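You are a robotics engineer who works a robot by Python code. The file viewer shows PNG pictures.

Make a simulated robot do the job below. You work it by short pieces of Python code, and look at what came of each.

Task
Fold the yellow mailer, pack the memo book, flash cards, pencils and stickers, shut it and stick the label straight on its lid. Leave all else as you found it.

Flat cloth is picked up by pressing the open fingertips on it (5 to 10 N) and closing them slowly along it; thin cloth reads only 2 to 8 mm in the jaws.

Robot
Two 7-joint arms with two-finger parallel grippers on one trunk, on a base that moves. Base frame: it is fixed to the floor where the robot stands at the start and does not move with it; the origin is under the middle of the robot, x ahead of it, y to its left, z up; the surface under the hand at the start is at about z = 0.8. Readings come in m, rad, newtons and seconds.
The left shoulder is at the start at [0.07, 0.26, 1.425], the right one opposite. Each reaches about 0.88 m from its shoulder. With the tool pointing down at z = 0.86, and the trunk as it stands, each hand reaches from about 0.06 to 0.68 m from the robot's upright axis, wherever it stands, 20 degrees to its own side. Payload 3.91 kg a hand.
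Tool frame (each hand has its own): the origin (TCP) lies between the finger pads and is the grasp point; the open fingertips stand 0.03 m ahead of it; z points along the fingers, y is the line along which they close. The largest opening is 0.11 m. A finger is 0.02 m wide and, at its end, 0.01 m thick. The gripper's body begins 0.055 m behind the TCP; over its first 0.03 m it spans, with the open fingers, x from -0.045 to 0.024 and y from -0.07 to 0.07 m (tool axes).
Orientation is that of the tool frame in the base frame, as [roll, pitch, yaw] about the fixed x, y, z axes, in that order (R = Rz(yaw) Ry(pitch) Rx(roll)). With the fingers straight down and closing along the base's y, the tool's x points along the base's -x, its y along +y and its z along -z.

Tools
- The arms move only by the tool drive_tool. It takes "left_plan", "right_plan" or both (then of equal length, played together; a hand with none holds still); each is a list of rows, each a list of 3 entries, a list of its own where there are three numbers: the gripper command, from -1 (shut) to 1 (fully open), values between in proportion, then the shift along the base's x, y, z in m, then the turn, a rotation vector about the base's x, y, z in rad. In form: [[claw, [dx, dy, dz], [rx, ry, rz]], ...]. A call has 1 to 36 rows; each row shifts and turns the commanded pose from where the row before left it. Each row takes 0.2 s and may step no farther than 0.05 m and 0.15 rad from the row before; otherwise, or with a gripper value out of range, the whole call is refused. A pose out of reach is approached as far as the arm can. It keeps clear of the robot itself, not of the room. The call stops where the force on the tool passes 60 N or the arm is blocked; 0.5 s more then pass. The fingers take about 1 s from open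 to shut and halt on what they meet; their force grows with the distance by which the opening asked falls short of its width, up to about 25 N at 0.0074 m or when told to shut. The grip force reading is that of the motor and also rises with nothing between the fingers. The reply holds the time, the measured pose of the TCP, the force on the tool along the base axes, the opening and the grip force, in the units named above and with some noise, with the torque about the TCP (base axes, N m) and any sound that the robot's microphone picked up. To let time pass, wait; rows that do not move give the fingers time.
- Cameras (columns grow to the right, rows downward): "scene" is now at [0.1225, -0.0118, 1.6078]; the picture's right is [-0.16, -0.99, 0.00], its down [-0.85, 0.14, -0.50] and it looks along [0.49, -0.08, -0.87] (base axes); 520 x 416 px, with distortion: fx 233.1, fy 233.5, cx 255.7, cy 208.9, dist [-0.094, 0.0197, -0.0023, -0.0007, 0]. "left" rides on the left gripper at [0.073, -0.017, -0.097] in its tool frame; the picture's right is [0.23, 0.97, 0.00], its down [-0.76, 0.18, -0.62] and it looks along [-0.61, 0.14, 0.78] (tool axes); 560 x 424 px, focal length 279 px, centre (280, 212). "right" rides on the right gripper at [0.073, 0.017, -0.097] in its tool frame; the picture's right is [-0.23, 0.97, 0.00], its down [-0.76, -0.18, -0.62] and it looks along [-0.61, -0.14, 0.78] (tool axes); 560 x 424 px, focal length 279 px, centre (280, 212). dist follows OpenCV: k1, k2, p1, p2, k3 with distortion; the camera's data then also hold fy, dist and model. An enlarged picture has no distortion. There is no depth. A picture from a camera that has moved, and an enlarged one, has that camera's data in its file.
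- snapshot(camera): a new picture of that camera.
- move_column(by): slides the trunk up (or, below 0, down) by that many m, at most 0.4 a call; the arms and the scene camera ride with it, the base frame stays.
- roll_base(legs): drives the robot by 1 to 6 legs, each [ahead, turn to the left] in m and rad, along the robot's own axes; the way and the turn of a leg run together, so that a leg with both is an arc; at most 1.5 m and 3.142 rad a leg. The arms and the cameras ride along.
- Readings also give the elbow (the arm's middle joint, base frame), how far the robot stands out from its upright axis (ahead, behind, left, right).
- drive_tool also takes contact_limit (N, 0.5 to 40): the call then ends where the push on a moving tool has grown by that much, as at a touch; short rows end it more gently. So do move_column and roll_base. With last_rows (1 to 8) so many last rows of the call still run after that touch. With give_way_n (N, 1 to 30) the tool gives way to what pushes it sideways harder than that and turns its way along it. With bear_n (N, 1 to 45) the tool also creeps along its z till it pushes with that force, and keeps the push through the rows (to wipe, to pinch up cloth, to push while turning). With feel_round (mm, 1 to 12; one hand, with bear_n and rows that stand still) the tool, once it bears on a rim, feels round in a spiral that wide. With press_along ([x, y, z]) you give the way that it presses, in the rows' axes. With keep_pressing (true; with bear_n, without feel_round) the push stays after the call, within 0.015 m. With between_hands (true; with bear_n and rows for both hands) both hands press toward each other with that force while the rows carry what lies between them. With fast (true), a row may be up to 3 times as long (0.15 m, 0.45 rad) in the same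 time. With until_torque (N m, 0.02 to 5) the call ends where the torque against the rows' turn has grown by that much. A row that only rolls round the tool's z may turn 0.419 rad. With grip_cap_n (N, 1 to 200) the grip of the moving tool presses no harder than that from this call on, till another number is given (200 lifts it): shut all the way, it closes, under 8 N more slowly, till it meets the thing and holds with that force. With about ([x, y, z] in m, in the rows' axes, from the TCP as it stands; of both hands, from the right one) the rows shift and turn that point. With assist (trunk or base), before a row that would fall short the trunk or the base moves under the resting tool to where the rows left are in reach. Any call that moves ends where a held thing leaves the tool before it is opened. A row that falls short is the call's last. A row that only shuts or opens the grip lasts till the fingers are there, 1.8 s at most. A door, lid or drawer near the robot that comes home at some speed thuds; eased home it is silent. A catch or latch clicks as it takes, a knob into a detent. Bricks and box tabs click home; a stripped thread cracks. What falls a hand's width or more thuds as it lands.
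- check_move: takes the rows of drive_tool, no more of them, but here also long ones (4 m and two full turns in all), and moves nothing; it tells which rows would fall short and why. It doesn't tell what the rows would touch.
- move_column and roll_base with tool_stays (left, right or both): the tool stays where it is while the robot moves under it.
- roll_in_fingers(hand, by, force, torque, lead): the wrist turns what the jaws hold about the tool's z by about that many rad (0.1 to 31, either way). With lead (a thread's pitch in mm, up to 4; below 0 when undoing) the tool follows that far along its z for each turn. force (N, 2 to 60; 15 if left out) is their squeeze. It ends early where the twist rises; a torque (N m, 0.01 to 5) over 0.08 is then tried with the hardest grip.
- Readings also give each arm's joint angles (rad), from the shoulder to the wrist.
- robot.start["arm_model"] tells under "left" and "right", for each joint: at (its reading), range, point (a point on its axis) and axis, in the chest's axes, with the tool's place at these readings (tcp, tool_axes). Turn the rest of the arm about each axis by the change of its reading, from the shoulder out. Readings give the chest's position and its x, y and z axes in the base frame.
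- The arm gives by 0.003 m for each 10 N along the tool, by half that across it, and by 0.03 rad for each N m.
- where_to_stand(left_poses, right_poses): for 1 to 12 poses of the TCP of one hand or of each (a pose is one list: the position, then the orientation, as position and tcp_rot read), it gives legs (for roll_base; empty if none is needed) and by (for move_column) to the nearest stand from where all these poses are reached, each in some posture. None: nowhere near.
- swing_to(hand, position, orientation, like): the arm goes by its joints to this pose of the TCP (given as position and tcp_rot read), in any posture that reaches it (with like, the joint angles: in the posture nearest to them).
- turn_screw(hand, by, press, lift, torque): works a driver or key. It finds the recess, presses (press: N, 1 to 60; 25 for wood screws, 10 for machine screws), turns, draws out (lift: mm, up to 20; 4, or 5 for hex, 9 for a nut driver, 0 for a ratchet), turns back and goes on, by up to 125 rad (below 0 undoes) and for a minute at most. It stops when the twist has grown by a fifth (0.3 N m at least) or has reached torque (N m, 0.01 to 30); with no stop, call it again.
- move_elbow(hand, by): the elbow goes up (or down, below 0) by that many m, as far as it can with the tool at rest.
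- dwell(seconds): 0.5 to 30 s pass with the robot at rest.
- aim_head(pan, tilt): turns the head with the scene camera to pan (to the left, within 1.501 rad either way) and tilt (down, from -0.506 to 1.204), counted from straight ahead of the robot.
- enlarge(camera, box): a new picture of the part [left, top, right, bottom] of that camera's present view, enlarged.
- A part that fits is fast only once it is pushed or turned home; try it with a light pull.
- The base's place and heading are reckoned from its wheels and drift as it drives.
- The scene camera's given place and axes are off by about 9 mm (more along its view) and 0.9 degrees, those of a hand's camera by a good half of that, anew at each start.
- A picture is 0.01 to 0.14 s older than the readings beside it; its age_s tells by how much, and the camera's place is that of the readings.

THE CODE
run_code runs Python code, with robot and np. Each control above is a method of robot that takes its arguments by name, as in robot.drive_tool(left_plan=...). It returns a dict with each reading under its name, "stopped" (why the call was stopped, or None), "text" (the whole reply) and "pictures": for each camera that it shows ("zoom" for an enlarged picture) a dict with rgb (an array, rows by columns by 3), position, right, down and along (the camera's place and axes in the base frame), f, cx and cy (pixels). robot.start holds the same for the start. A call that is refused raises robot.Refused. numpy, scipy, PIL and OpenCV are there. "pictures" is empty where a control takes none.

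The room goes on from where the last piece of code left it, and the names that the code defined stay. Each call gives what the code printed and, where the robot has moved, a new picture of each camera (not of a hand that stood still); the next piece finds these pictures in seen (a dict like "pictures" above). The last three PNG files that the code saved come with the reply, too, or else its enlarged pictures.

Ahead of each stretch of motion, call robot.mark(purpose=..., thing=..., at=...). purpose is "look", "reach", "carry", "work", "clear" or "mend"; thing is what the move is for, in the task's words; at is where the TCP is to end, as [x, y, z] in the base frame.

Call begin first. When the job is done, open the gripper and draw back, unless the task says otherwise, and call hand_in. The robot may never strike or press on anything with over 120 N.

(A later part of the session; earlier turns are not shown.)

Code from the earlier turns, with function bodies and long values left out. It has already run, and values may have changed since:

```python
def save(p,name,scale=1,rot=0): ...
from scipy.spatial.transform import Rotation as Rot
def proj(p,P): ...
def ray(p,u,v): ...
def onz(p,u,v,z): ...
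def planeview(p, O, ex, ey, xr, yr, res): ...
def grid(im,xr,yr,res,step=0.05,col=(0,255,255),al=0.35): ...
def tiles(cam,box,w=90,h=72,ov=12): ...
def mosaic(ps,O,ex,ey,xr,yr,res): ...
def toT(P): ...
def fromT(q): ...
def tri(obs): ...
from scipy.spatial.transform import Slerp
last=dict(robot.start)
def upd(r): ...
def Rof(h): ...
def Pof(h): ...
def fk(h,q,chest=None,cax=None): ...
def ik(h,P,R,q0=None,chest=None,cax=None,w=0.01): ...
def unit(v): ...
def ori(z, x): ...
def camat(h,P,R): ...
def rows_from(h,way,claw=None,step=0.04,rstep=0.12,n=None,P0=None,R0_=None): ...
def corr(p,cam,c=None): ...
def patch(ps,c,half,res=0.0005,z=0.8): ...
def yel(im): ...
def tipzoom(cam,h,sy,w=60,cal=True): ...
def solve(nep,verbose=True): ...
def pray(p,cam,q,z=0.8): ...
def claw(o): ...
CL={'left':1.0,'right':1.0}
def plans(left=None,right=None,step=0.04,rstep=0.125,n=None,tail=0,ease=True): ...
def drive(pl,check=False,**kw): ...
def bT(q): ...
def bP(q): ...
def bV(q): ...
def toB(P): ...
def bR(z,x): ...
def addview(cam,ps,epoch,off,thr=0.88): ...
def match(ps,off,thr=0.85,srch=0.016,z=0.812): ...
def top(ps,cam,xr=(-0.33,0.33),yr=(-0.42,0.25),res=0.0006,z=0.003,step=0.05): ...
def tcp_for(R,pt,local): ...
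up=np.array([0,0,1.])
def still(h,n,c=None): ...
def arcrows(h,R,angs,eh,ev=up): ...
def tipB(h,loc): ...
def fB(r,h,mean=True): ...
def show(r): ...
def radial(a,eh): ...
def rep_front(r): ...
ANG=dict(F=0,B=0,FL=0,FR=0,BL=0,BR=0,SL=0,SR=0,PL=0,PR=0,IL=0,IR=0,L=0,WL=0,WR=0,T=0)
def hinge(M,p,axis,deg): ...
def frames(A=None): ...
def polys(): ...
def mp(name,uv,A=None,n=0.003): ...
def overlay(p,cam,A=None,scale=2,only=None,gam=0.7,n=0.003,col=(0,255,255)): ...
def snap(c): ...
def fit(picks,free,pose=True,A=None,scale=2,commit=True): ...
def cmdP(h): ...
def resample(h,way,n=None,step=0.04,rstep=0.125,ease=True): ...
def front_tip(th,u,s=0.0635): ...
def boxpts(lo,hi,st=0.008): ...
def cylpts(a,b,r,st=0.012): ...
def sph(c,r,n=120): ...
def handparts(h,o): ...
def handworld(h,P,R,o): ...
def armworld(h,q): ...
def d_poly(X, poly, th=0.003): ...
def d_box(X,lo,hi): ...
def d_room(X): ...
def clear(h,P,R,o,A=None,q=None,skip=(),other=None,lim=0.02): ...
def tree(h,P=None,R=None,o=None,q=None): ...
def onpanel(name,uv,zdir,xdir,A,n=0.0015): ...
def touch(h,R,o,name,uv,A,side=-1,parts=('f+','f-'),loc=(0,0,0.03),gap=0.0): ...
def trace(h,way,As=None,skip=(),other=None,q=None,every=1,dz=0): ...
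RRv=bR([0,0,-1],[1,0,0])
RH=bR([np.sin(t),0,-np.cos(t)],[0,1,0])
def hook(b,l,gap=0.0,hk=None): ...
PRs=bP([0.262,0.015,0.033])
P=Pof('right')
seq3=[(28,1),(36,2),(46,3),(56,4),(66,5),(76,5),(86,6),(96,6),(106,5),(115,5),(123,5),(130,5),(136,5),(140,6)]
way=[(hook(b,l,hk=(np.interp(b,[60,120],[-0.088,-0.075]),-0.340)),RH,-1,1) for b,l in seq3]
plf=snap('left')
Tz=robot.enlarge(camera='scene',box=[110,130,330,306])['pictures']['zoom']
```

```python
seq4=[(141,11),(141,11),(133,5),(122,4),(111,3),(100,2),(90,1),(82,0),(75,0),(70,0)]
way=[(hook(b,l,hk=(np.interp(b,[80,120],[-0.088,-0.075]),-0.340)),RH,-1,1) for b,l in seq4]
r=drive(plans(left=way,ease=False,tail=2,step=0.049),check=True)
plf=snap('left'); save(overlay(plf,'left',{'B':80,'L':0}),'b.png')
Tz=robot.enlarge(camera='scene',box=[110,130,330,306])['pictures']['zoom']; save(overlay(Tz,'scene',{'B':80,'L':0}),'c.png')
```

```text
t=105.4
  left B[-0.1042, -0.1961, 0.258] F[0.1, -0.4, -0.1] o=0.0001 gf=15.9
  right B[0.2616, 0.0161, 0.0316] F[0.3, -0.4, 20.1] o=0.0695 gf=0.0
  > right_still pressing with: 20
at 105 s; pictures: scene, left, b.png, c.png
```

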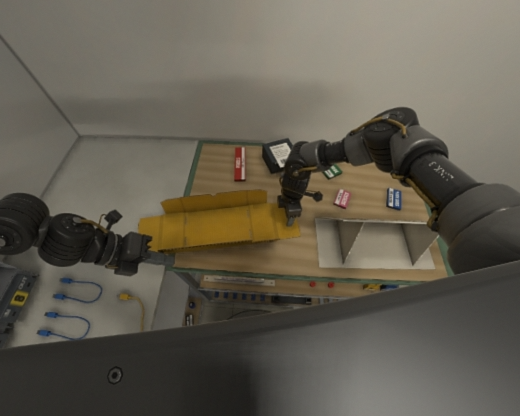

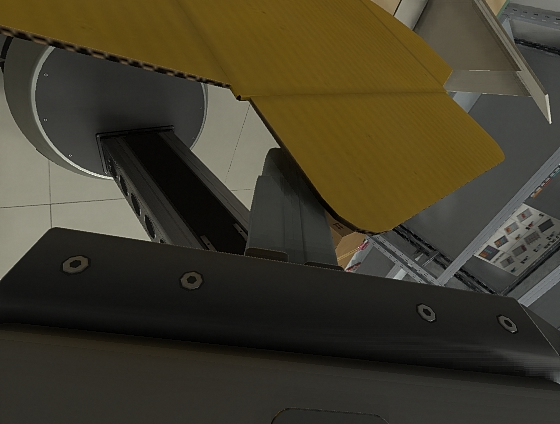

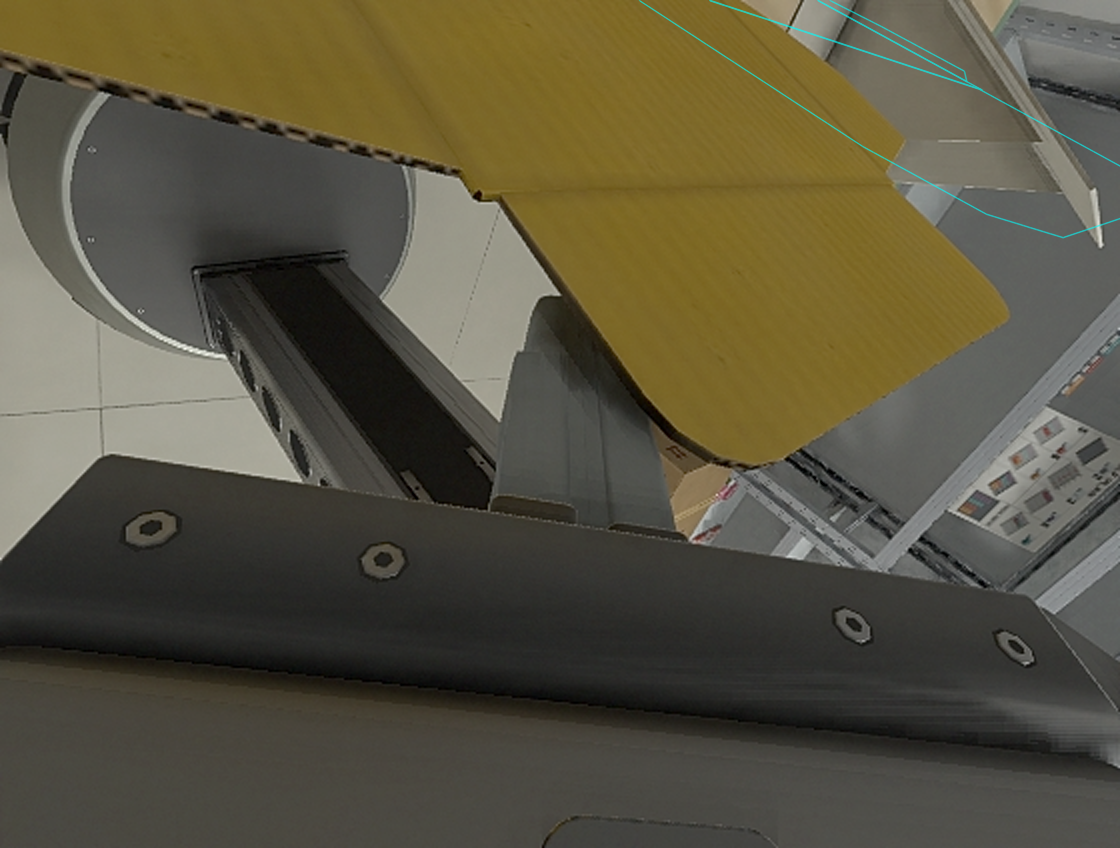

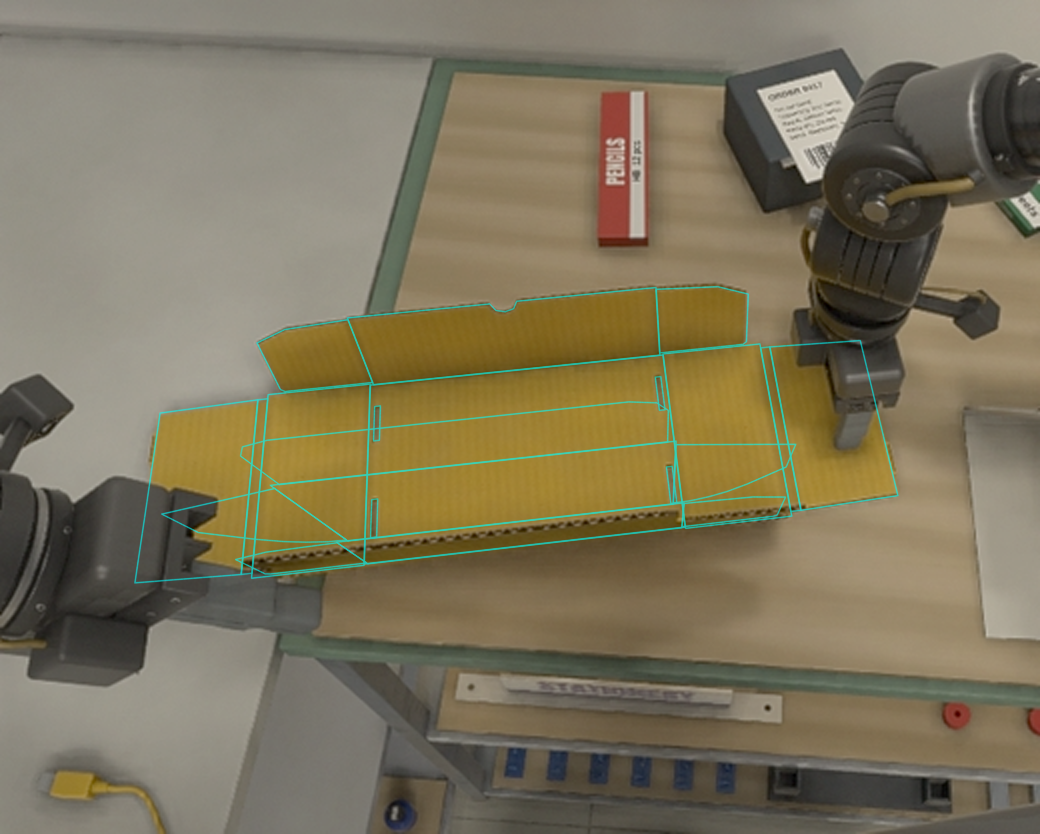

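```python
def hk_(b): return (np.interp(b,[80,120],[-0.088,-0.075]),-0.340)
seq5=[(76,1),(85,2),(95,3),(105,4),(115,5),(124,5),(132,5),(138,6),(141,10)]
r=drive(plans(left=[(hook(b,l,hk=hk_(b)),RH,-1,1) for b,l in seq5],ease=False,step=0.049))
for k in range(3):
    r=robot.dwell(seconds=8); upd(r); print(fB(r,'left'))
plf=snap('left'); save(overlay(plf,'left',{'B':141,'L':10}),'a.png')
seq6=[(137,6),(129,5),(119,4),(109,3),(99,2),(90,1),(82,0),(76,0),(72,0)]
r=drive(plans(left=[(hook(b,l,hk=hk_(b)),RH,-1,1) for b,l in seq6],ease=False,step=0.049,tail=3))
plf=snap('left'); save(overlay(plf,'left',{'B':76,'L':0}),'b.png')
```

```text
t=107.8
  left B[-0.0957, 0.1355, 0.1785] F[1.2, 0.3, 1.6] o=0.0001 gf=16.3
  right B[0.2616, 0.0161, 0.0317] F[-0.8, -0.0, 18.8] o=0.0695 gf=0.1
  > right_still pressing with: 20
[0.256 0.182 1.27 ]
[0.081 0.129 1.02 ]
[-0.071  0.054  1.09 ]
t=134.3
  left B[-0.1049, -0.1827, 0.2638] F[0.7, -0.3, 0.1] o=0.0001 gf=16.2
  right B[0.2615, 0.0162, 0.0316] F[0.5, -0.3, 20.8] o=0.0696 gf=0.0
  > right_still pressing with: 20
at 134 s; pictures: scene, left, a.png, b.png
```

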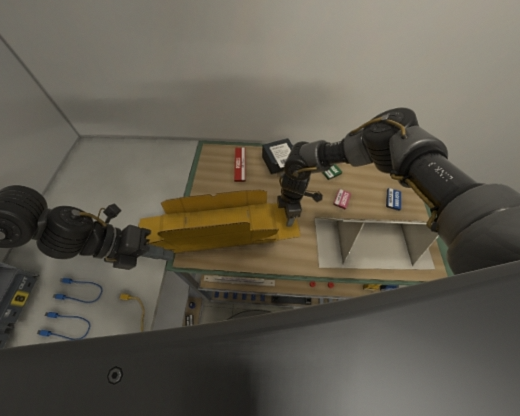

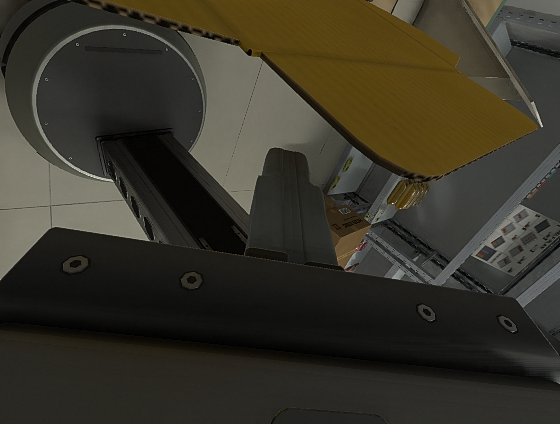

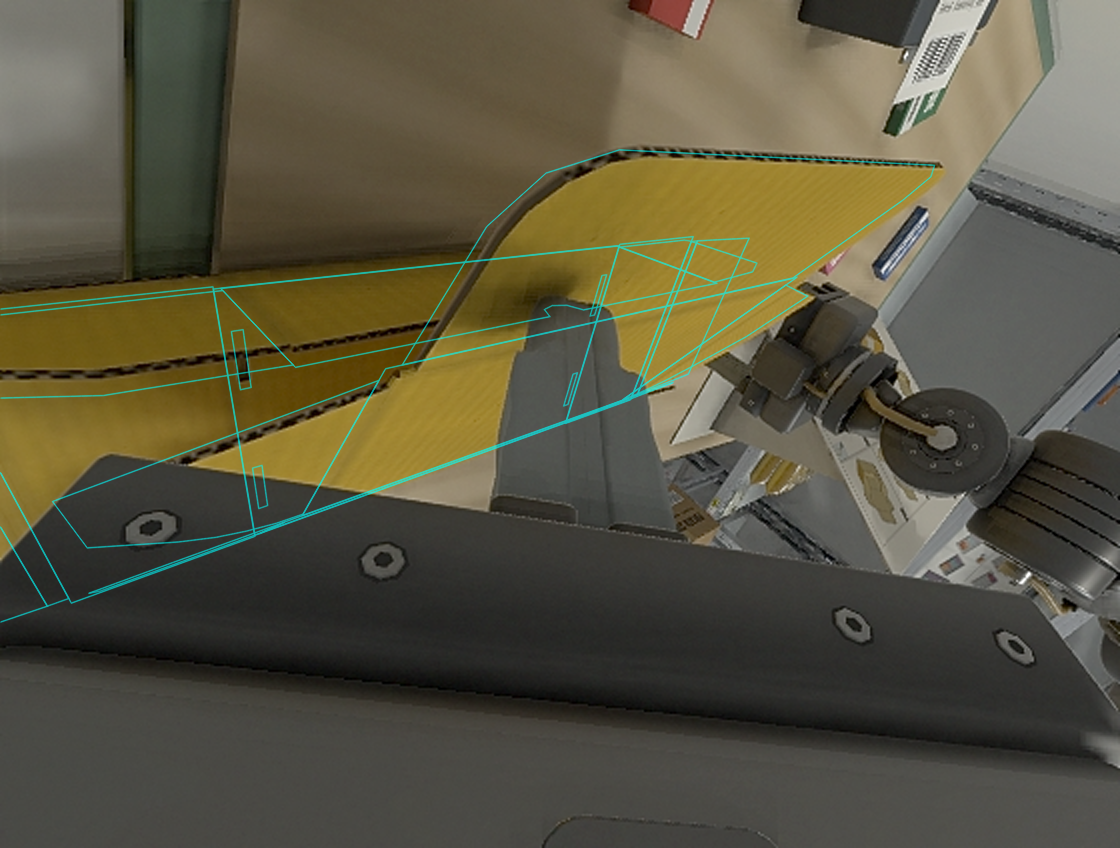

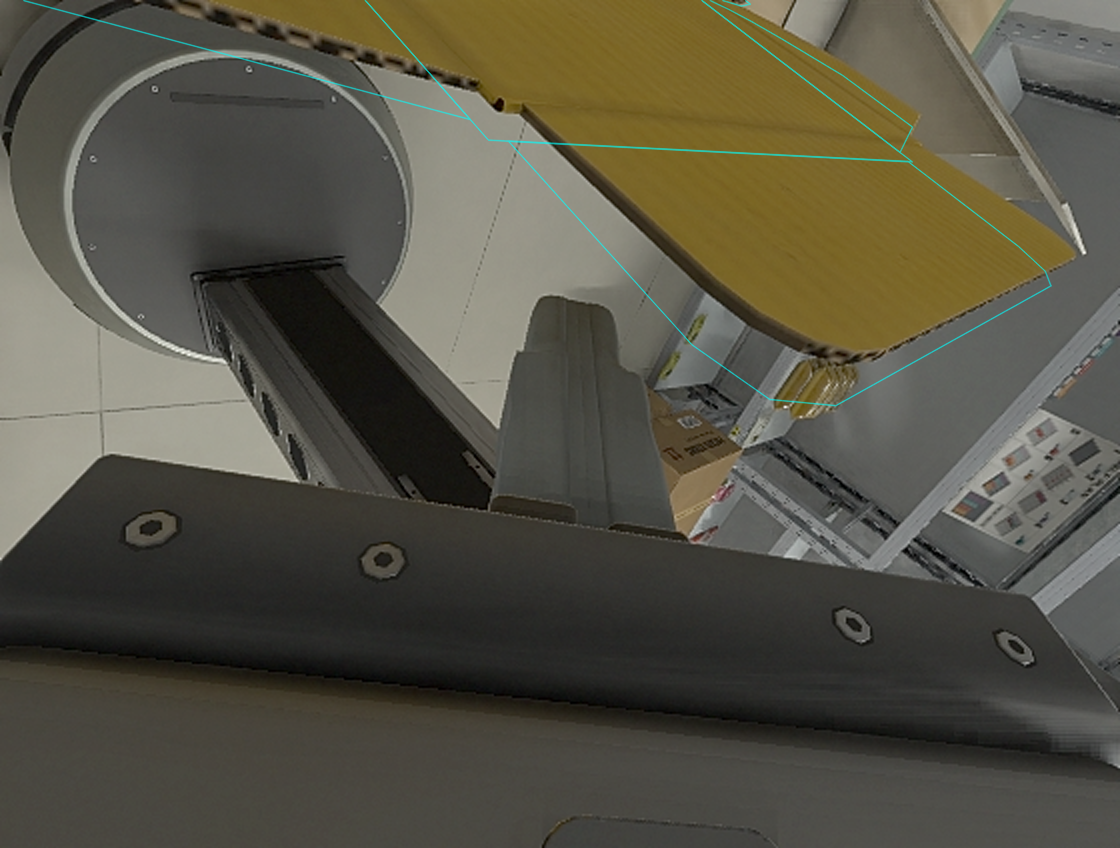

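```python
Tz=robot.enlarge(camera='scene',box=[120,170,320,290])['pictures']['zoom']
fit([(plf,'left','L',(-0.1128,-0.315),(497,99)),(plf,'left','WR',(0.1858,-0.281),(919,119)),(plf,'left','L',(-0.1128,-0.308),(478,80))],['B','L'],pose=False,A={'B':76})
save(overlay(Tz,'scene'),'c.png'); save(overlay(plf,'left'),'b.png')
```

```text
shift mm [0. 0.] turn deg 0.00 {'B': 72.4, 'L': 8.2} res [0.  0.8 0.3]
at 134 s; pictures: c.png, b.png
```

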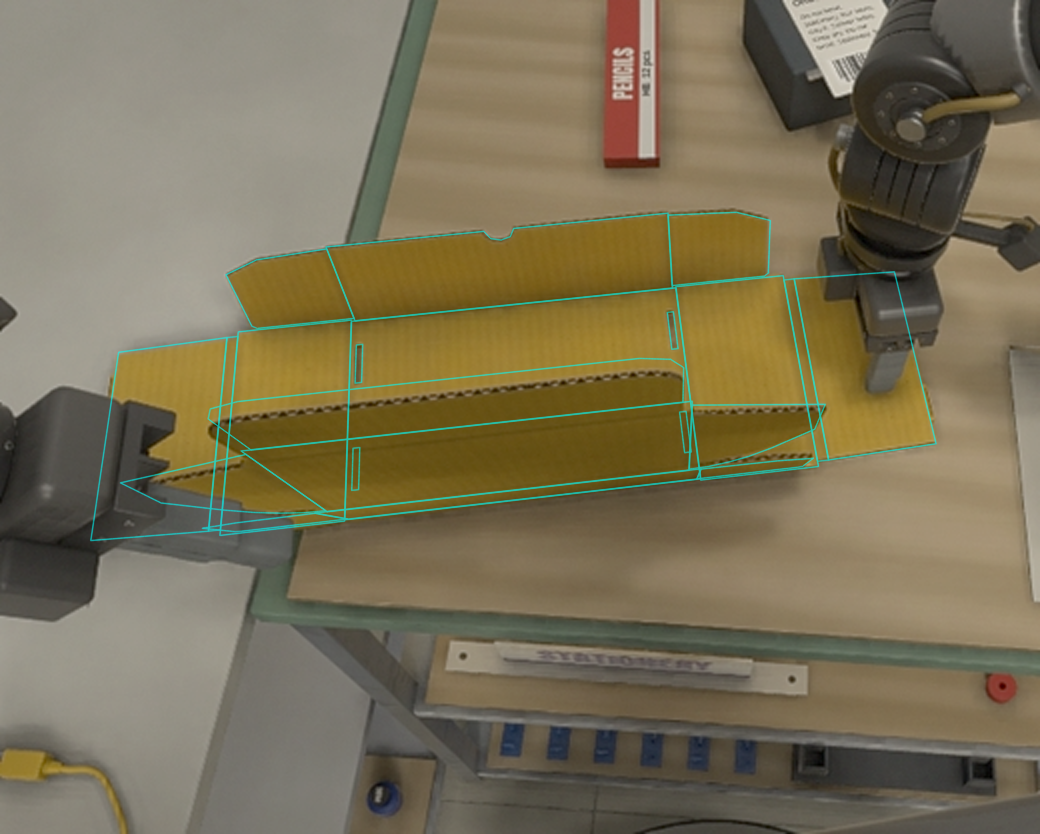

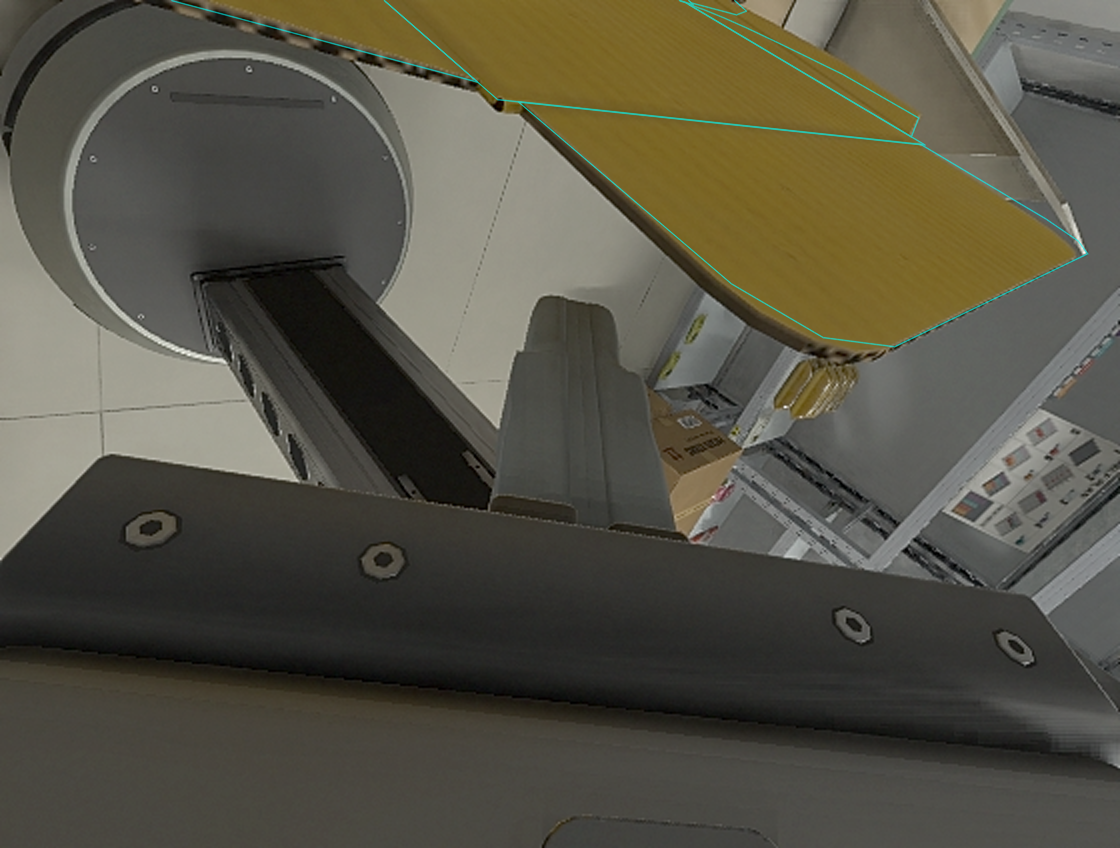

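```python
ANG.update(B=75,L=3.5)
def dense(h,way,st=0.012):
    Ps=[Pof(h)]+[np.asarray(w[0]) for w in way]; Rs=[Rof(h)]+[w[1] for w in way]; cs=[CL[h]]
    for w in way: cs.append(w[2] if len(w)>2 and w[2] is not None else cs[-1])
    out=[]
    for i in range(len(way)):
        n=int(max(1,np.linalg.norm(Ps[i+1]-Ps[i])/st,Rot.from_matrix(Rs[i+1]@Rs[i].T).magnitude()/0.08)); sl=Slerp([0,1],Rot.from_matrix([Rs[i],Rs[i+1]]))
        for t in np.arange(1,n+1)/n: out.append((Ps[i]+t*(Ps[i+1]-Ps[i]),sl(t).as_matrix(),cs[i]+t*(cs[i+1]-cs[i]),i))
    return out
def sweep(h,way,A={},skip=(),other=None,lim=0.02,st=0.015):
    q=np.array(last[h+'_joint angles']); worst={}; emax=0
    for P,R,c,i in dense(h,way,st):
        q,e=ik(h,P,R,q); emax=max(emax,e)
        for d,k,n in clear(h,P,R,(c+1)*0.055,A,q,skip,other,lim):
            if d<worst.get((k,n),(99,))[0]: worst[(k,n)]=(d,i)
    print(h,'ik %.3f'%emax,'q',np.round(q,2),sorted((v[0],k[0],k[1],'seg%d'%v[1]) for k,v in worst.items())[:8])
t=np.radians(46); RE=bR([np.sin(t),0,-np.cos(t)],[0,1,0])
def ear(h,R,name,phi,wall,gap=0.0,r=0.054,z=0.027):
    s=-1 if name[1]=='L' else 1; t=1 if name[0]=='F' else -1
    return touch(h,R,0,name,(s*(0.1205+r),t*(0.079+z)),{name:phi,name[0]:wall},gap=gap)
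Pe0=ear('left',RE,'BL',0,75,0.008)
wl=[(bP([-0.175,-0.18,0.25]),RH,-1),(Pe0+bV([-0.03,-0.025,0.06]),RE,-1),(Pe0,RE,-1,1.5)]
sweep('left',wl)
PRh=bP([0.065,0.008,0.0325]); P=Pof('right')
wr=[(P+0.015*up,RRv,None,2),(P+0.022*up-bV([0.02,0,0]),RRv),(PRh+0.02*up+bV([0.02,0,0]),RRv),(PRh+0.002*up,RRv,None,1.5)]
sweep('right',wr,skip=('base','IR','SR','PR'))
seqE=[(0,80),(8,86),(20,88),(35,88),(50,86),(65,83),(80,79),(95,76),(110,74),(123,72),(134,71),(142,70)]
we=[(ear('left',RE,'BL',p,w),RE,-1,1) for p,w in seqE]
trace('left',we,[{'BL':p,'B':w} for p,w in seqE],skip=('BL',),other=tree('right',PRh,RRv,0.07))
print([np.round(toB(w[0]+w[1]@[0,0,0.03]),3).tolist() for w in we])
```

```text
left ik 0.000 q [ 1.    0.87 -2.03  1.48 -0.22  0.41 -1.01] [(8, 'f+', 'BL', 'seg2'), (18, 'f-', 'side', 'seg2')]
right ik 0.000 q [ 1.18 -0.23 -2.15  0.78 -0.96  0.05  1.16] []
0 [ 1.03  0.86 -2.05  1.46 -0.22  0.43 -0.99] err 0.000 elb [-0.84  0.19  1.24] []
1 [ 1.05  0.84 -2.05  1.42 -0.24  0.46 -0.98] err 0.000 elb [-0.83  0.2   1.25] []
2 [ 1.06  0.82 -2.05  1.38 -0.24  0.49 -0.97] err 0.000 elb [-0.83  0.2   1.25] []
3 [ 1.06  0.79 -2.04  1.34 -0.25  0.51 -0.96] err 0.000 elb [-0.82  0.21  1.24] [(12, 'body', 'WL')]
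4 [ 1.07  0.76 -2.04  1.31 -0.26  0.53 -0.95] err 0.000 elb [-0.82  0.22  1.24] []
5 [ 1.08  0.74 -2.03  1.3  -0.27  0.52 -0.93] err 0.000 elb [-0.81  0.23  1.24] []
6 [ 1.09  0.72 -2.02  1.31 -0.28  0.5  -0.91] err 0.000 elb [-0.81  0.23  1.24] []
7 [ 1.09  0.7  -2.01  1.33 -0.29  0.47 -0.89] err 0.000 elb [-0.8   0.24  1.24] []
8 [ 1.09  0.69 -2.    1.35 -0.29  0.44 -0.88] err 0.000 elb [-0.8   0.24  1.24] []
9 [ 1.09  0.68 -2.    1.38 -0.28  0.4  -0.87] err 0.000 elb [-0.8   0.24  1.24] []
10 [ 1.08  0.68 -2.    1.4  -0.28  0.37 -0.86] err 0.000 elb [-0.79  0.24  1.24] []
11 [ 1.08  0.67 -1.99  1.42 -0.28  0.35 -0.86] err 0.000 elb [-0.79  0.24  1.24] []
[[-0.174, -0.103, 0.026], [-0.176, -0.088, 0.029], [-0.176, -0.076, 0.03], [-0.174, -0.062, 0.031], [-0.167, -0.049, 0.032], [-0.156, -0.04, 0.035], [-0.141, -0.034, 0.039], [-0.126, -0.032, 0.042], [-0.113, -0.034, 0.044], [-0.102, -0.038, 0.045], [-0.092, -0.043, 0.044], [-0.086, -0.048, 0.043]]
at 134 s; pictures: none, as the robot has not moved
```

```python
robot.mark(purpose='reach',thing='back left ear of the yellow mailer',at=Pe0.tolist())
r=drive(plans(left=wl,right=wr),check=True)
r=drive({'right_plan':still('right',4)},bear_n=25,keep_pressing=True)
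robot.mark(purpose='work',thing='back left ear of the yellow mailer',at=we[-1][0].tolist())
r=drive(plans(left=we,ease=False,tail=3),check=True)
A={'BL':140,'B':71}
plf=snap('left'); save(overlay(plf,'left',A),'b.png'); pr=snap('right'); save(overlay(pr,'right',A),'a.png')
```

```text
t=137.2
  left B[-0.1974, -0.1177, 0.0436] F[0.5, 0.5, 0.6] o=0.0001 gf=16.4
  right B[0.0684, 0.006, 0.0337] F[-0.7, -0.4, -1.0] o=0.0696 gf=0.0
t=138.2
  left B[-0.1969, -0.1197, 0.0444] F[0.1, 0.1, 0.3] o=0.0001 gf=16.2
  right B[0.07, 0.0079, 0.0325] F[1.5, -0.7, 17.0] o=0.0695 gf=0.1
  > right_still pressing with: 25
t=142.0
  left B[-0.1081, -0.0457, 0.0611] F[-0.8, 0.5, 0.9] o=0.0001 gf=15.9
  right B[0.0699, 0.0079, 0.0325] F[2.9, -1.5, 23.9] o=0.0695 gf=0.0
  > right_still pressing with: 25
at 142 s; pictures: scene, right, left, b.png, a.png
```

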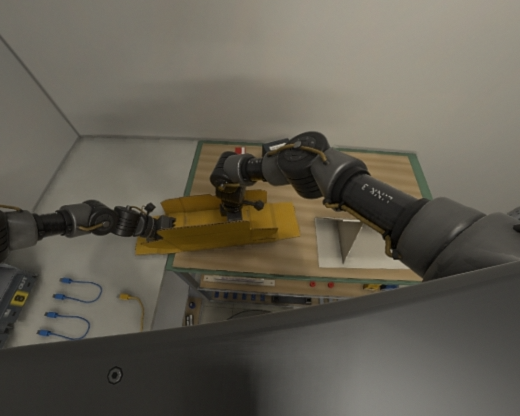

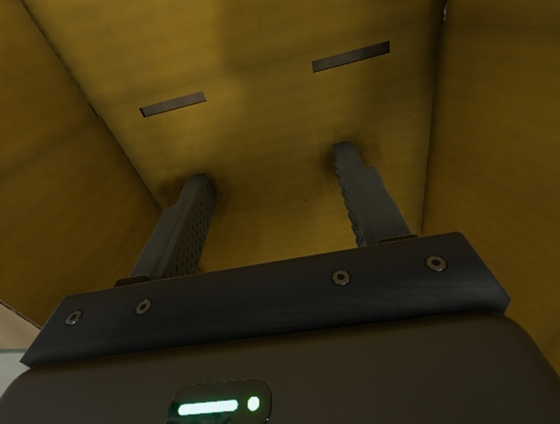

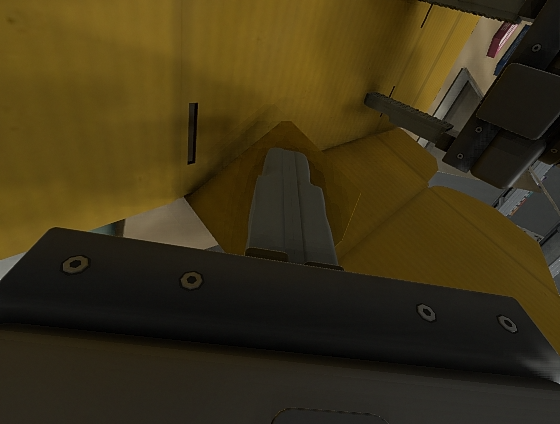

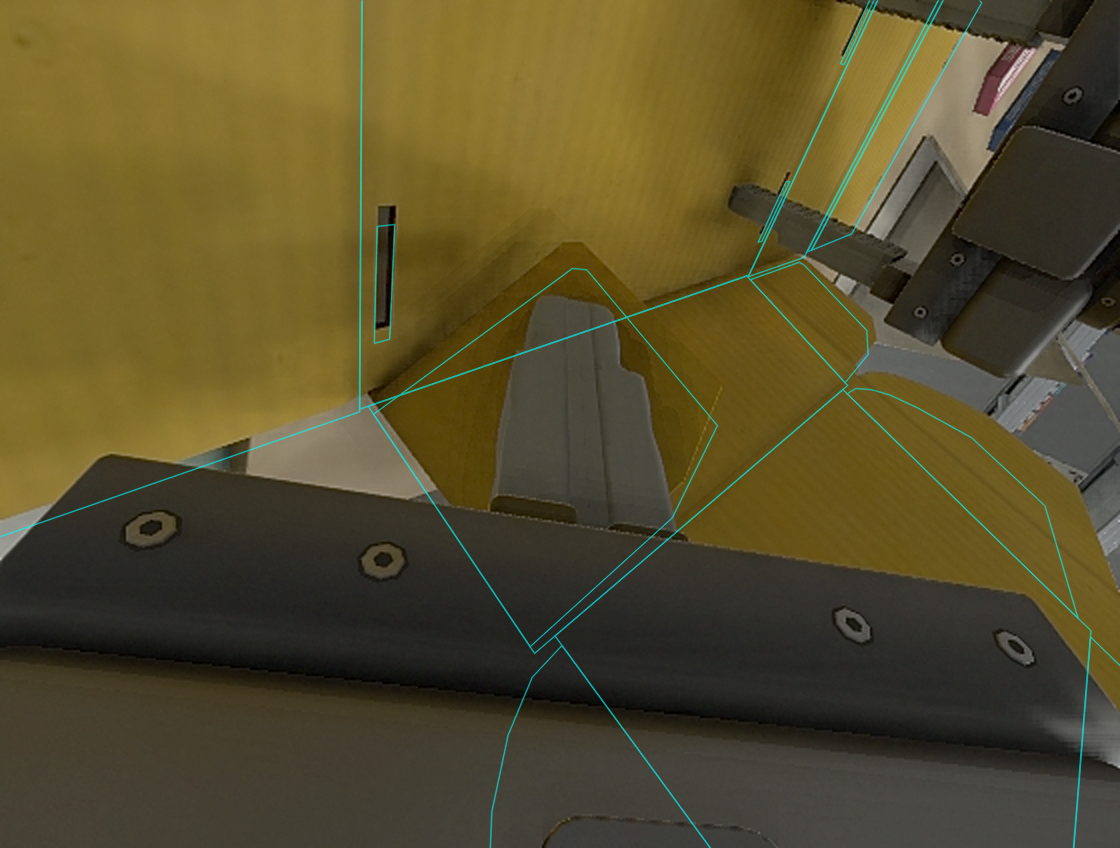

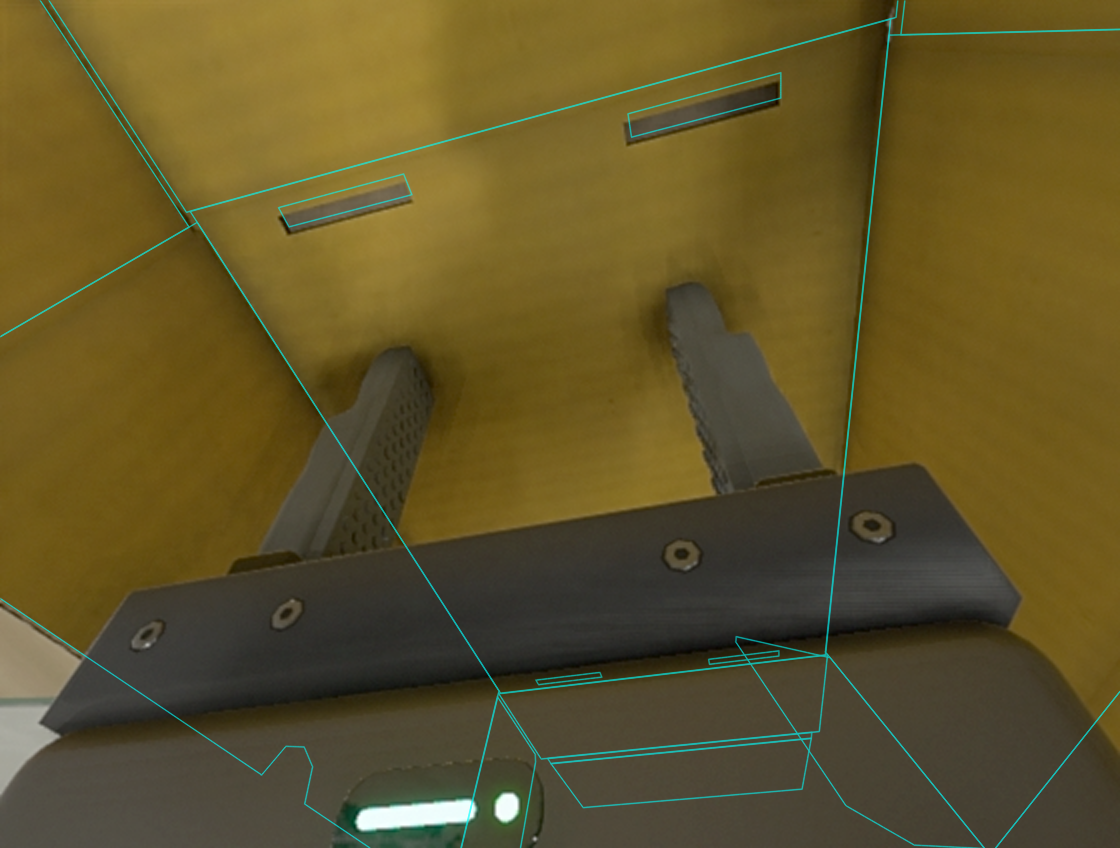

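```python
Tz=robot.enlarge(camera='scene',box=[125,180,245,276])['pictures']['zoom']; save(overlay(Tz,'scene',{'B':78,'BL':135}),'c.png')
fit([(plf,'left','base',(-0.119,-0.026),(378,207)),(plf,'left','base',(-0.1143,-0.058),(389,325)),(plf,'left','base',(0.119,-0.026),(789,173)),
     (pr,'right','base',(0.119,0.058),(279,216)),(pr,'right','base',(0.1143,0.026),(412,202)),(pr,'right','base',(0.119,-0.026),(624,123)),(pr,'right','base',(0.1143,-0.058),(780,104)),
     (plf,'left','BL',(-0.195,-0.1435),(722,386),0),(plf,'left','BL',(-0.195,-0.085),(584,242),0),(plf,'left','B',(0.1205,-0.1615),(857,371))],['B','BL'],A={'BL':135},commit=False)
```

```text
shift mm [-1.31   2.745] turn deg -0.62 {'B': 76.5, 'BL': 141.2} res [1.2 1.1 2.4 1.5 1.5 0.6 1.7 0.4 1.9 1.8]
at 142 s; pictures: c.png
```

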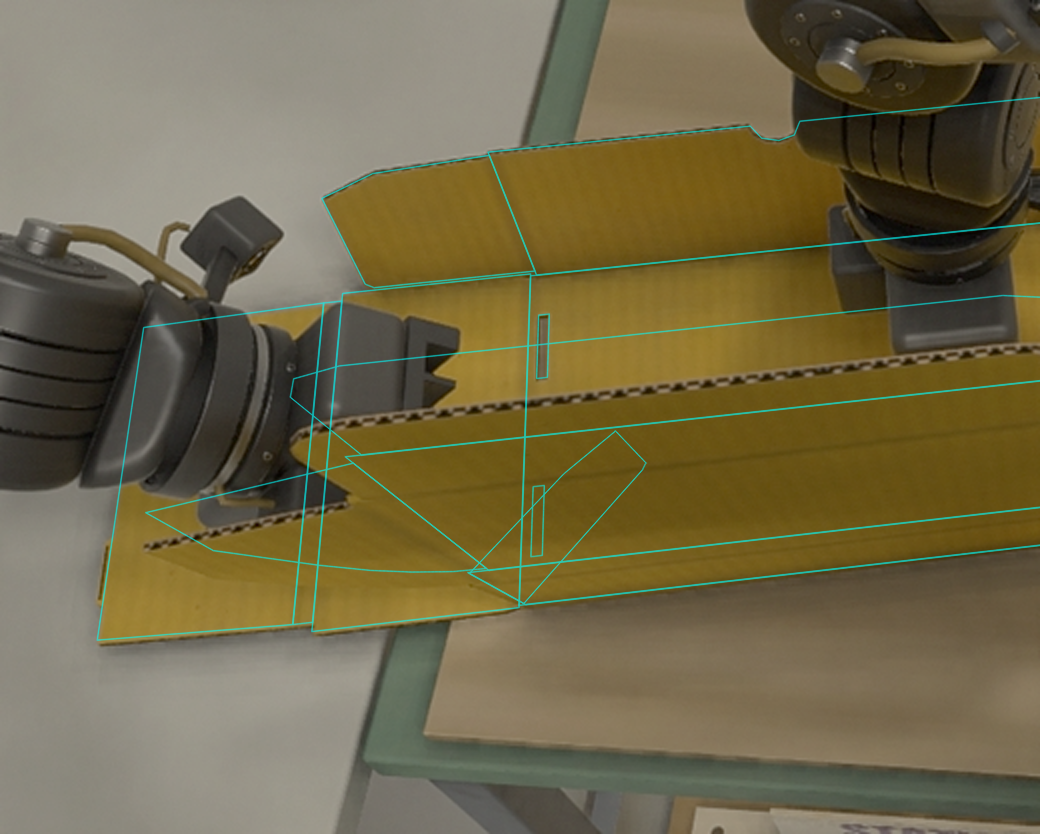

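```python
r=drive(plans(left=[(ear('left',RE,'BL',p,w),RE,-1,1) for p,w in [(147,70),(152,70)]],ease=False))
r=show(robot.dwell(seconds=15))
plf=snap('left'); save(overlay(plf,'left',{'BL':148,'B':72}),'a.png')
r=drive(plans(left=[(ear('left',RE,'BL',p,w,g),RE,-1,1) for p,w,g in [(140,72,0),(122,74,0),(103,75,0),(85,75,0),(68,75,0.002),(58,75,0.004)]],ease=False,tail=2))
plf=snap('left'); save(overlay(plf,'left',{'BL':85,'B':75}),'b.png')
```

```text
t=142.9
  left B[-0.1003, -0.0524, 0.0619] F[-0.4, -0.4, -0.2] o=0.0001 gf=16.2
  right B[0.0699, 0.0079, 0.0325] F[2.9, -1.4, 23.4] o=0.0695 gf=0.0
  > right_still pressing with: 25
t=157.9
  left B[-0.1005, -0.0528, 0.0622] F[-0.7, 0.2, 0.3] o=0.0001 gf=16.5
  right B[0.0698, 0.008, 0.0325] F[2.8, -1.3, 24.0] o=0.0695 gf=0.1
  > right_still pressing with: 25
t=159.7
  left B[-0.1844, -0.0526, 0.0575] F[-0.1, -0.2, 0.1] o=0.0001 gf=16.4
  right B[0.0698, 0.008, 0.0325] F[2.6, -1.1, 24.0] o=0.0695 gf=0.2
  > right_still pressing with: 25
at 160 s; pictures: scene, left, a.png, b.png
```

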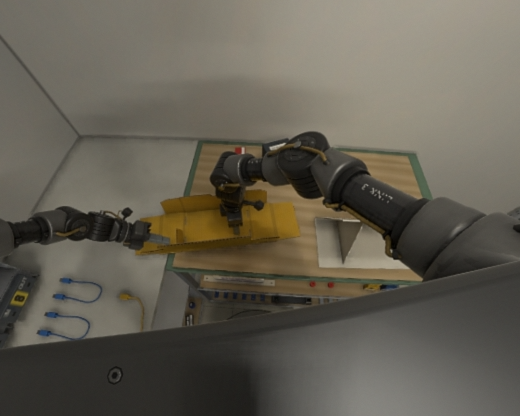

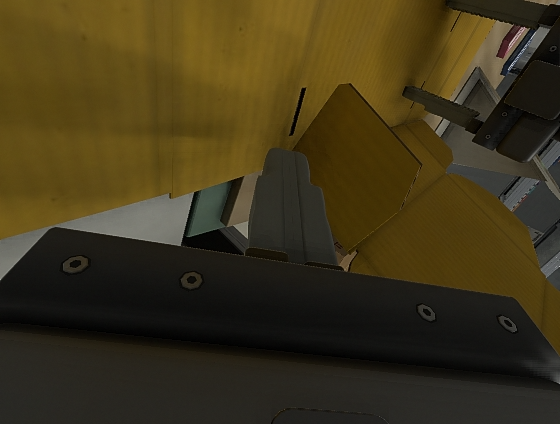

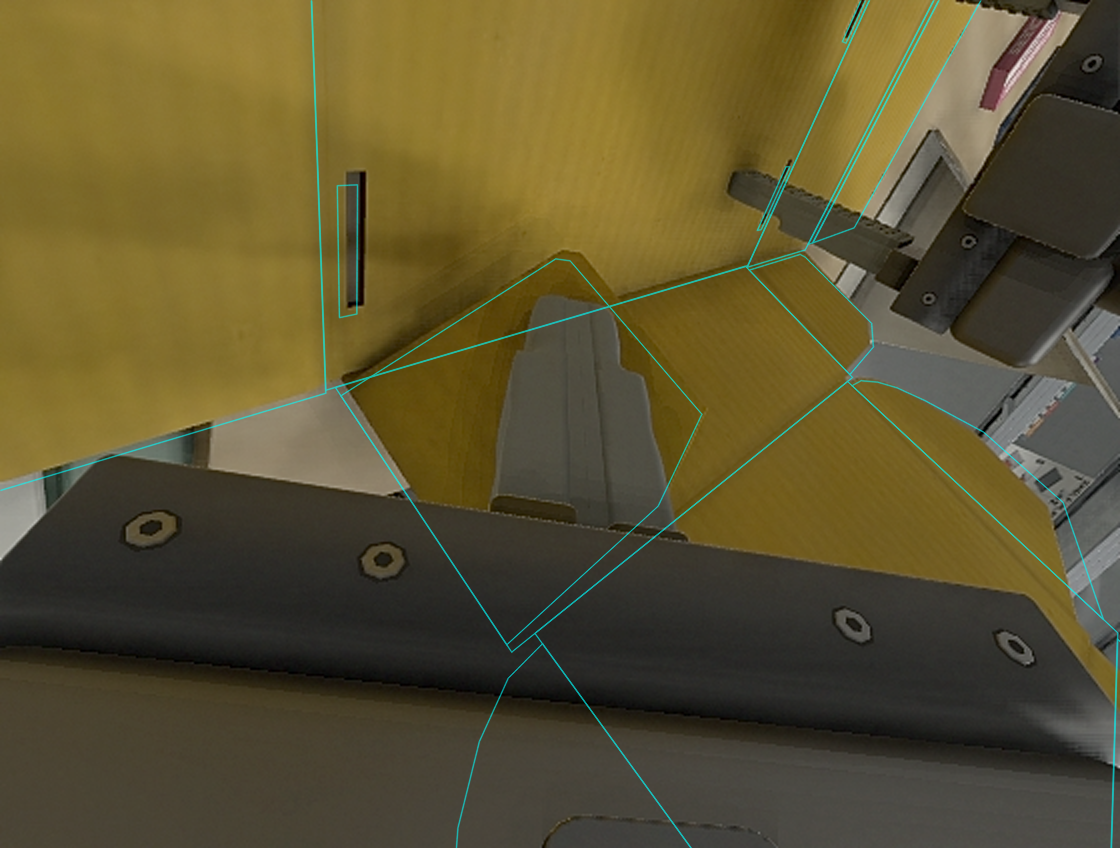

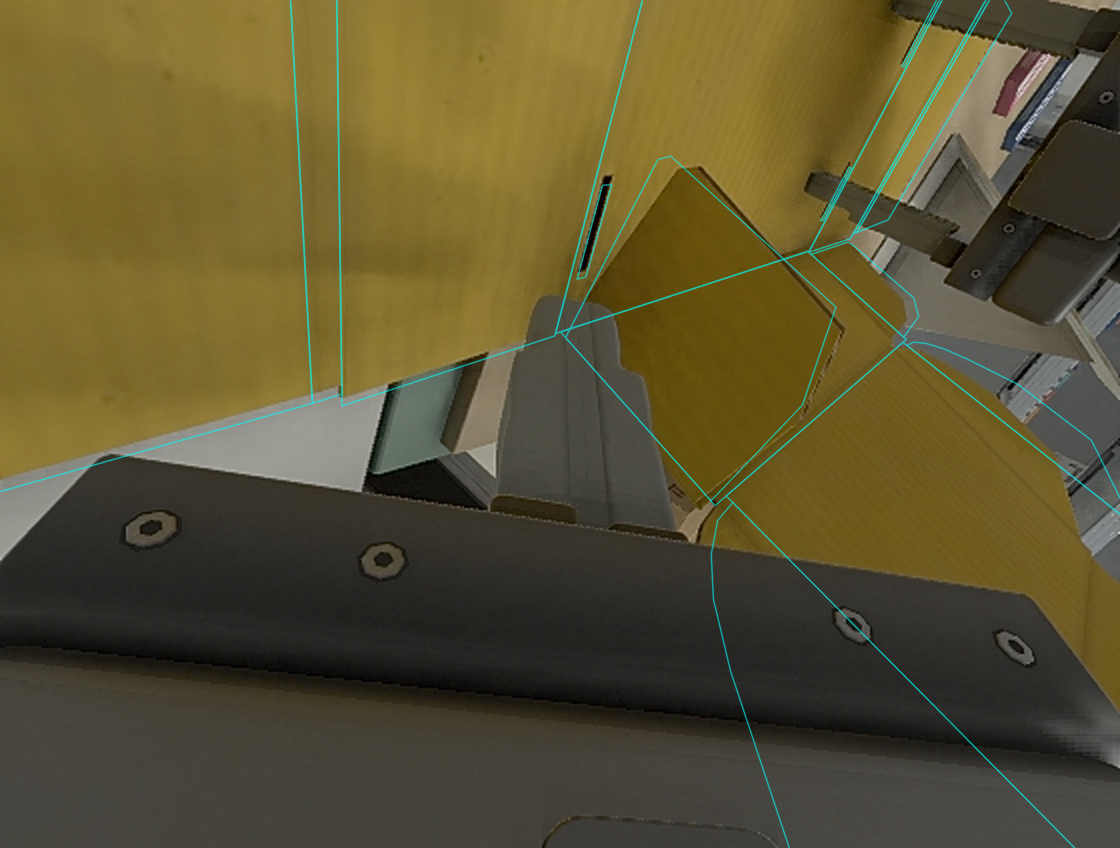

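```python
fit([(plf,'left','base',(-0.119,-0.026),(603,178)),(plf,'left','base',(-0.1143,-0.058),(587,272)),(plf,'left','base',(0.119,-0.026),(848,163)),
     (plf,'left','BL',(-0.195,-0.1435),(845,327)),(plf,'left','BL',(-0.195,-0.085),(703,168)),(plf,'left','BL',(-0.17,-0.1555),(810,411)),(plf,'left','B',(0.1205,-0.1615),(893,335))],['B','BL'],A={'BL':90},commit=False)
Tz=robot.enlarge(camera='scene',box=[120,170,320,290])['pictures']['zoom']
save(overlay(Tz,'scene',{'B':69,'BL':93}),'c.png')
```

```text
shift mm [-1.325  1.936] turn deg 0.23 {'B': 70.5, 'BL': 92.0} res [0.5 0.6 2.9 1.8 1.2 1.7 4.7]
at 160 s; pictures: c.png
```

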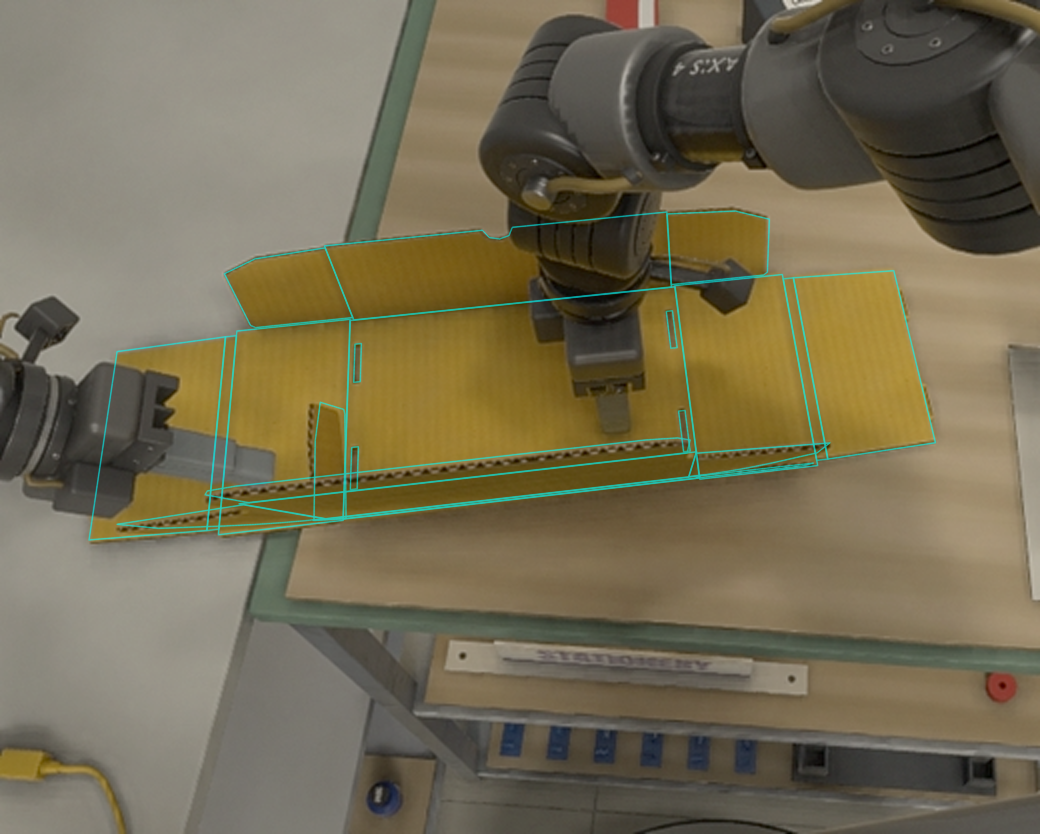

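```python
ANG.update(B=69.5,BL=92)
t=np.radians(25); RF=bR([np.sin(t),0,-np.cos(t)],[0,1,0])
Pe0=ear('left',RF,'FL',0,81,0.008)
wl=[(tcp_for(RF,bP([-0.222,0.05,0.04]),[0,0,0.03]),RF,-1),(tcp_for(RF,bP([-0.215,0.108,0.033]),[0,0,0.03]),RF,-1),(Pe0,RF,-1,1.2)]
sweep('left',wl)
seqE=[(0,85),(8,90),(20,91),(35,90),(50,88),(65,86),(80,83),(95,80),(110,78),(123,77),(134,76),(142,75),(148,75)]
we=[(ear('left',RF,'FL',p,w),RF,-1,1) for p,w in seqE]
trace('left',we,[{'FL':p,'F':w} for p,w in seqE],skip=('FL',),other=tree('right'))
print(robot.check_move(**plans(left=wl+we,ease=False))['text'])
```

```text
left ik 0.000 q [ 1.19  0.27 -2.24  0.55 -0.5   0.74 -0.87] [(7, 'f+', 'FL', 'seg2'), (9, 'f-', 'FL', 'seg2')]
0 [ 1.23  0.34 -2.24  0.72 -0.48  0.65 -0.84] err 0.000 elb [-0.7   0.33  1.26] []
1 [ 1.25  0.39 -2.22  0.84 -0.48  0.58 -0.83] err 0.000 elb [-0.71  0.32  1.26] []
2 [ 1.26  0.42 -2.21  0.92 -0.48  0.53 -0.83] err 0.000 elb [-0.72  0.32  1.27] []
3 [ 1.27  0.46 -2.2   1.   -0.48  0.47 -0.82] err 0.000 elb [-0.74  0.31  1.27] []
4 [ 1.27  0.49 -2.19  1.08 -0.48  0.41 -0.8 ] err 0.000 elb [-0.74  0.31  1.28] []
5 [ 1.28  0.5  -2.18  1.16 -0.48  0.36 -0.78] err 0.000 elb [-0.75  0.31  1.28] []
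6 [ 1.28  0.5  -2.17  1.21 -0.49  0.31 -0.76] err 0.000 elb [-0.75  0.31  1.28] []
7 [ 1.29  0.49 -2.16  1.24 -0.49  0.28 -0.74] err 0.000 elb [-0.74  0.31  1.28] []
8 [ 1.29  0.47 -2.15  1.25 -0.5   0.26 -0.72] err 0.000 elb [-0.74  0.31  1.28] []
9 [ 1.29  0.45 -2.15  1.24 -0.51  0.26 -0.7 ] err 0.000 elb [-0.73  0.32  1.28] []
10 [ 1.29  0.42 -2.14  1.22 -0.51  0.26 -0.69] err 0.000 elb [-0.72  0.32  1.28] []
11 [ 1.28  0.4  -2.14  1.19 -0.51  0.27 -0.69] err 0.000 elb [-0.72  0.33  1.28] []
12 [ 1.28  0.38 -2.14  1.17 -0.52  0.28 -0.69] err 0.000 elb [-0.71  0.33  1.28] []
every row is in reach
at 160 s; pictures: scene
```

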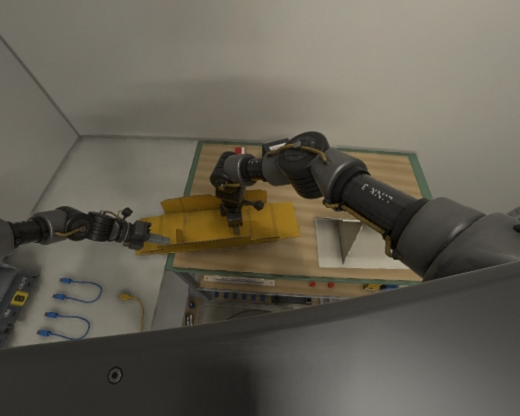

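```python
robot.mark(purpose='reach',thing='front left ear of the yellow mailer',at=Pe0.tolist())
wl[1]=(wl[1][0]+bV([0,0.004,0]),RF,-1); wl[2]=(Pe0+bV([0,0.003,0]),RF,-1,1.2)
r=drive(plans(left=wl))
robot.mark(purpose='work',thing='front left ear of the yellow mailer',at=we[-1][0].tolist())
r=drive(plans(left=we,ease=False))
r=show(robot.dwell(seconds=10))
plf=snap('left'); save(overlay(plf,'left',{'FL':148,'F':75}),'a.png')
r=drive(plans(left=[(ear('left',RF,'FL',p,w,g),RF,-1,1) for p,w,g in [(136,76,0),(120,77,0),(103,78,0),(85,79,0),(68,79,0.002),(58,79,0.004)]],ease=False,tail=2))
plf=snap('left'); save(overlay(plf,'left',{'FL':87,'F':78}),'b.png')
Tz=robot.enlarge(camera='scene',box=[125,180,245,276])['pictures']['zoom']; save(overlay(Tz,'scene',{'FL':87,'F':78}),'c.png')
```

```text
t=161.6
  left B[-0.1894, 0.1144, 0.0558] F[-0.5, -0.0, 0.5] o=0.0001 gf=16.4
  right B[0.0698, 0.008, 0.0325] F[3.6, -0.7, 24.5] o=0.0695 gf=0.2
  > right_still pressing with: 25
t=164.5
  left B[-0.0952, 0.0464, 0.0668] F[-2.1, -0.6, 0.8] o=0.0001 gf=15.9
  right B[0.0698, 0.008, 0.0325] F[2.1, -0.3, 23.6] o=0.0695 gf=0.1
  > right_still pressing with: 25
t=174.5
  left B[-0.0958, 0.0465, 0.0667] F[-0.4, -0.4, 0.6] o=0.0001 gf=15.9
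  right B[0.0697, 0.008, 0.0325] F[2.4, -0.9, 23.8] o=0.0695 gf=0.1
  > right_still pressing with: 25
t=176.1
  left B[-0.1784, 0.0496, 0.0624] F[-0.1, 0.2, 0.0] o=0.0001 gf=16.1
  right B[0.0697, 0.008, 0.0325] F[2.3, -0.9, 24.2] o=0.0695 gf=0.0
  > right_still pressing with: 25
at 176 s; pictures: scene, left, a.png, b.png, c.png
```

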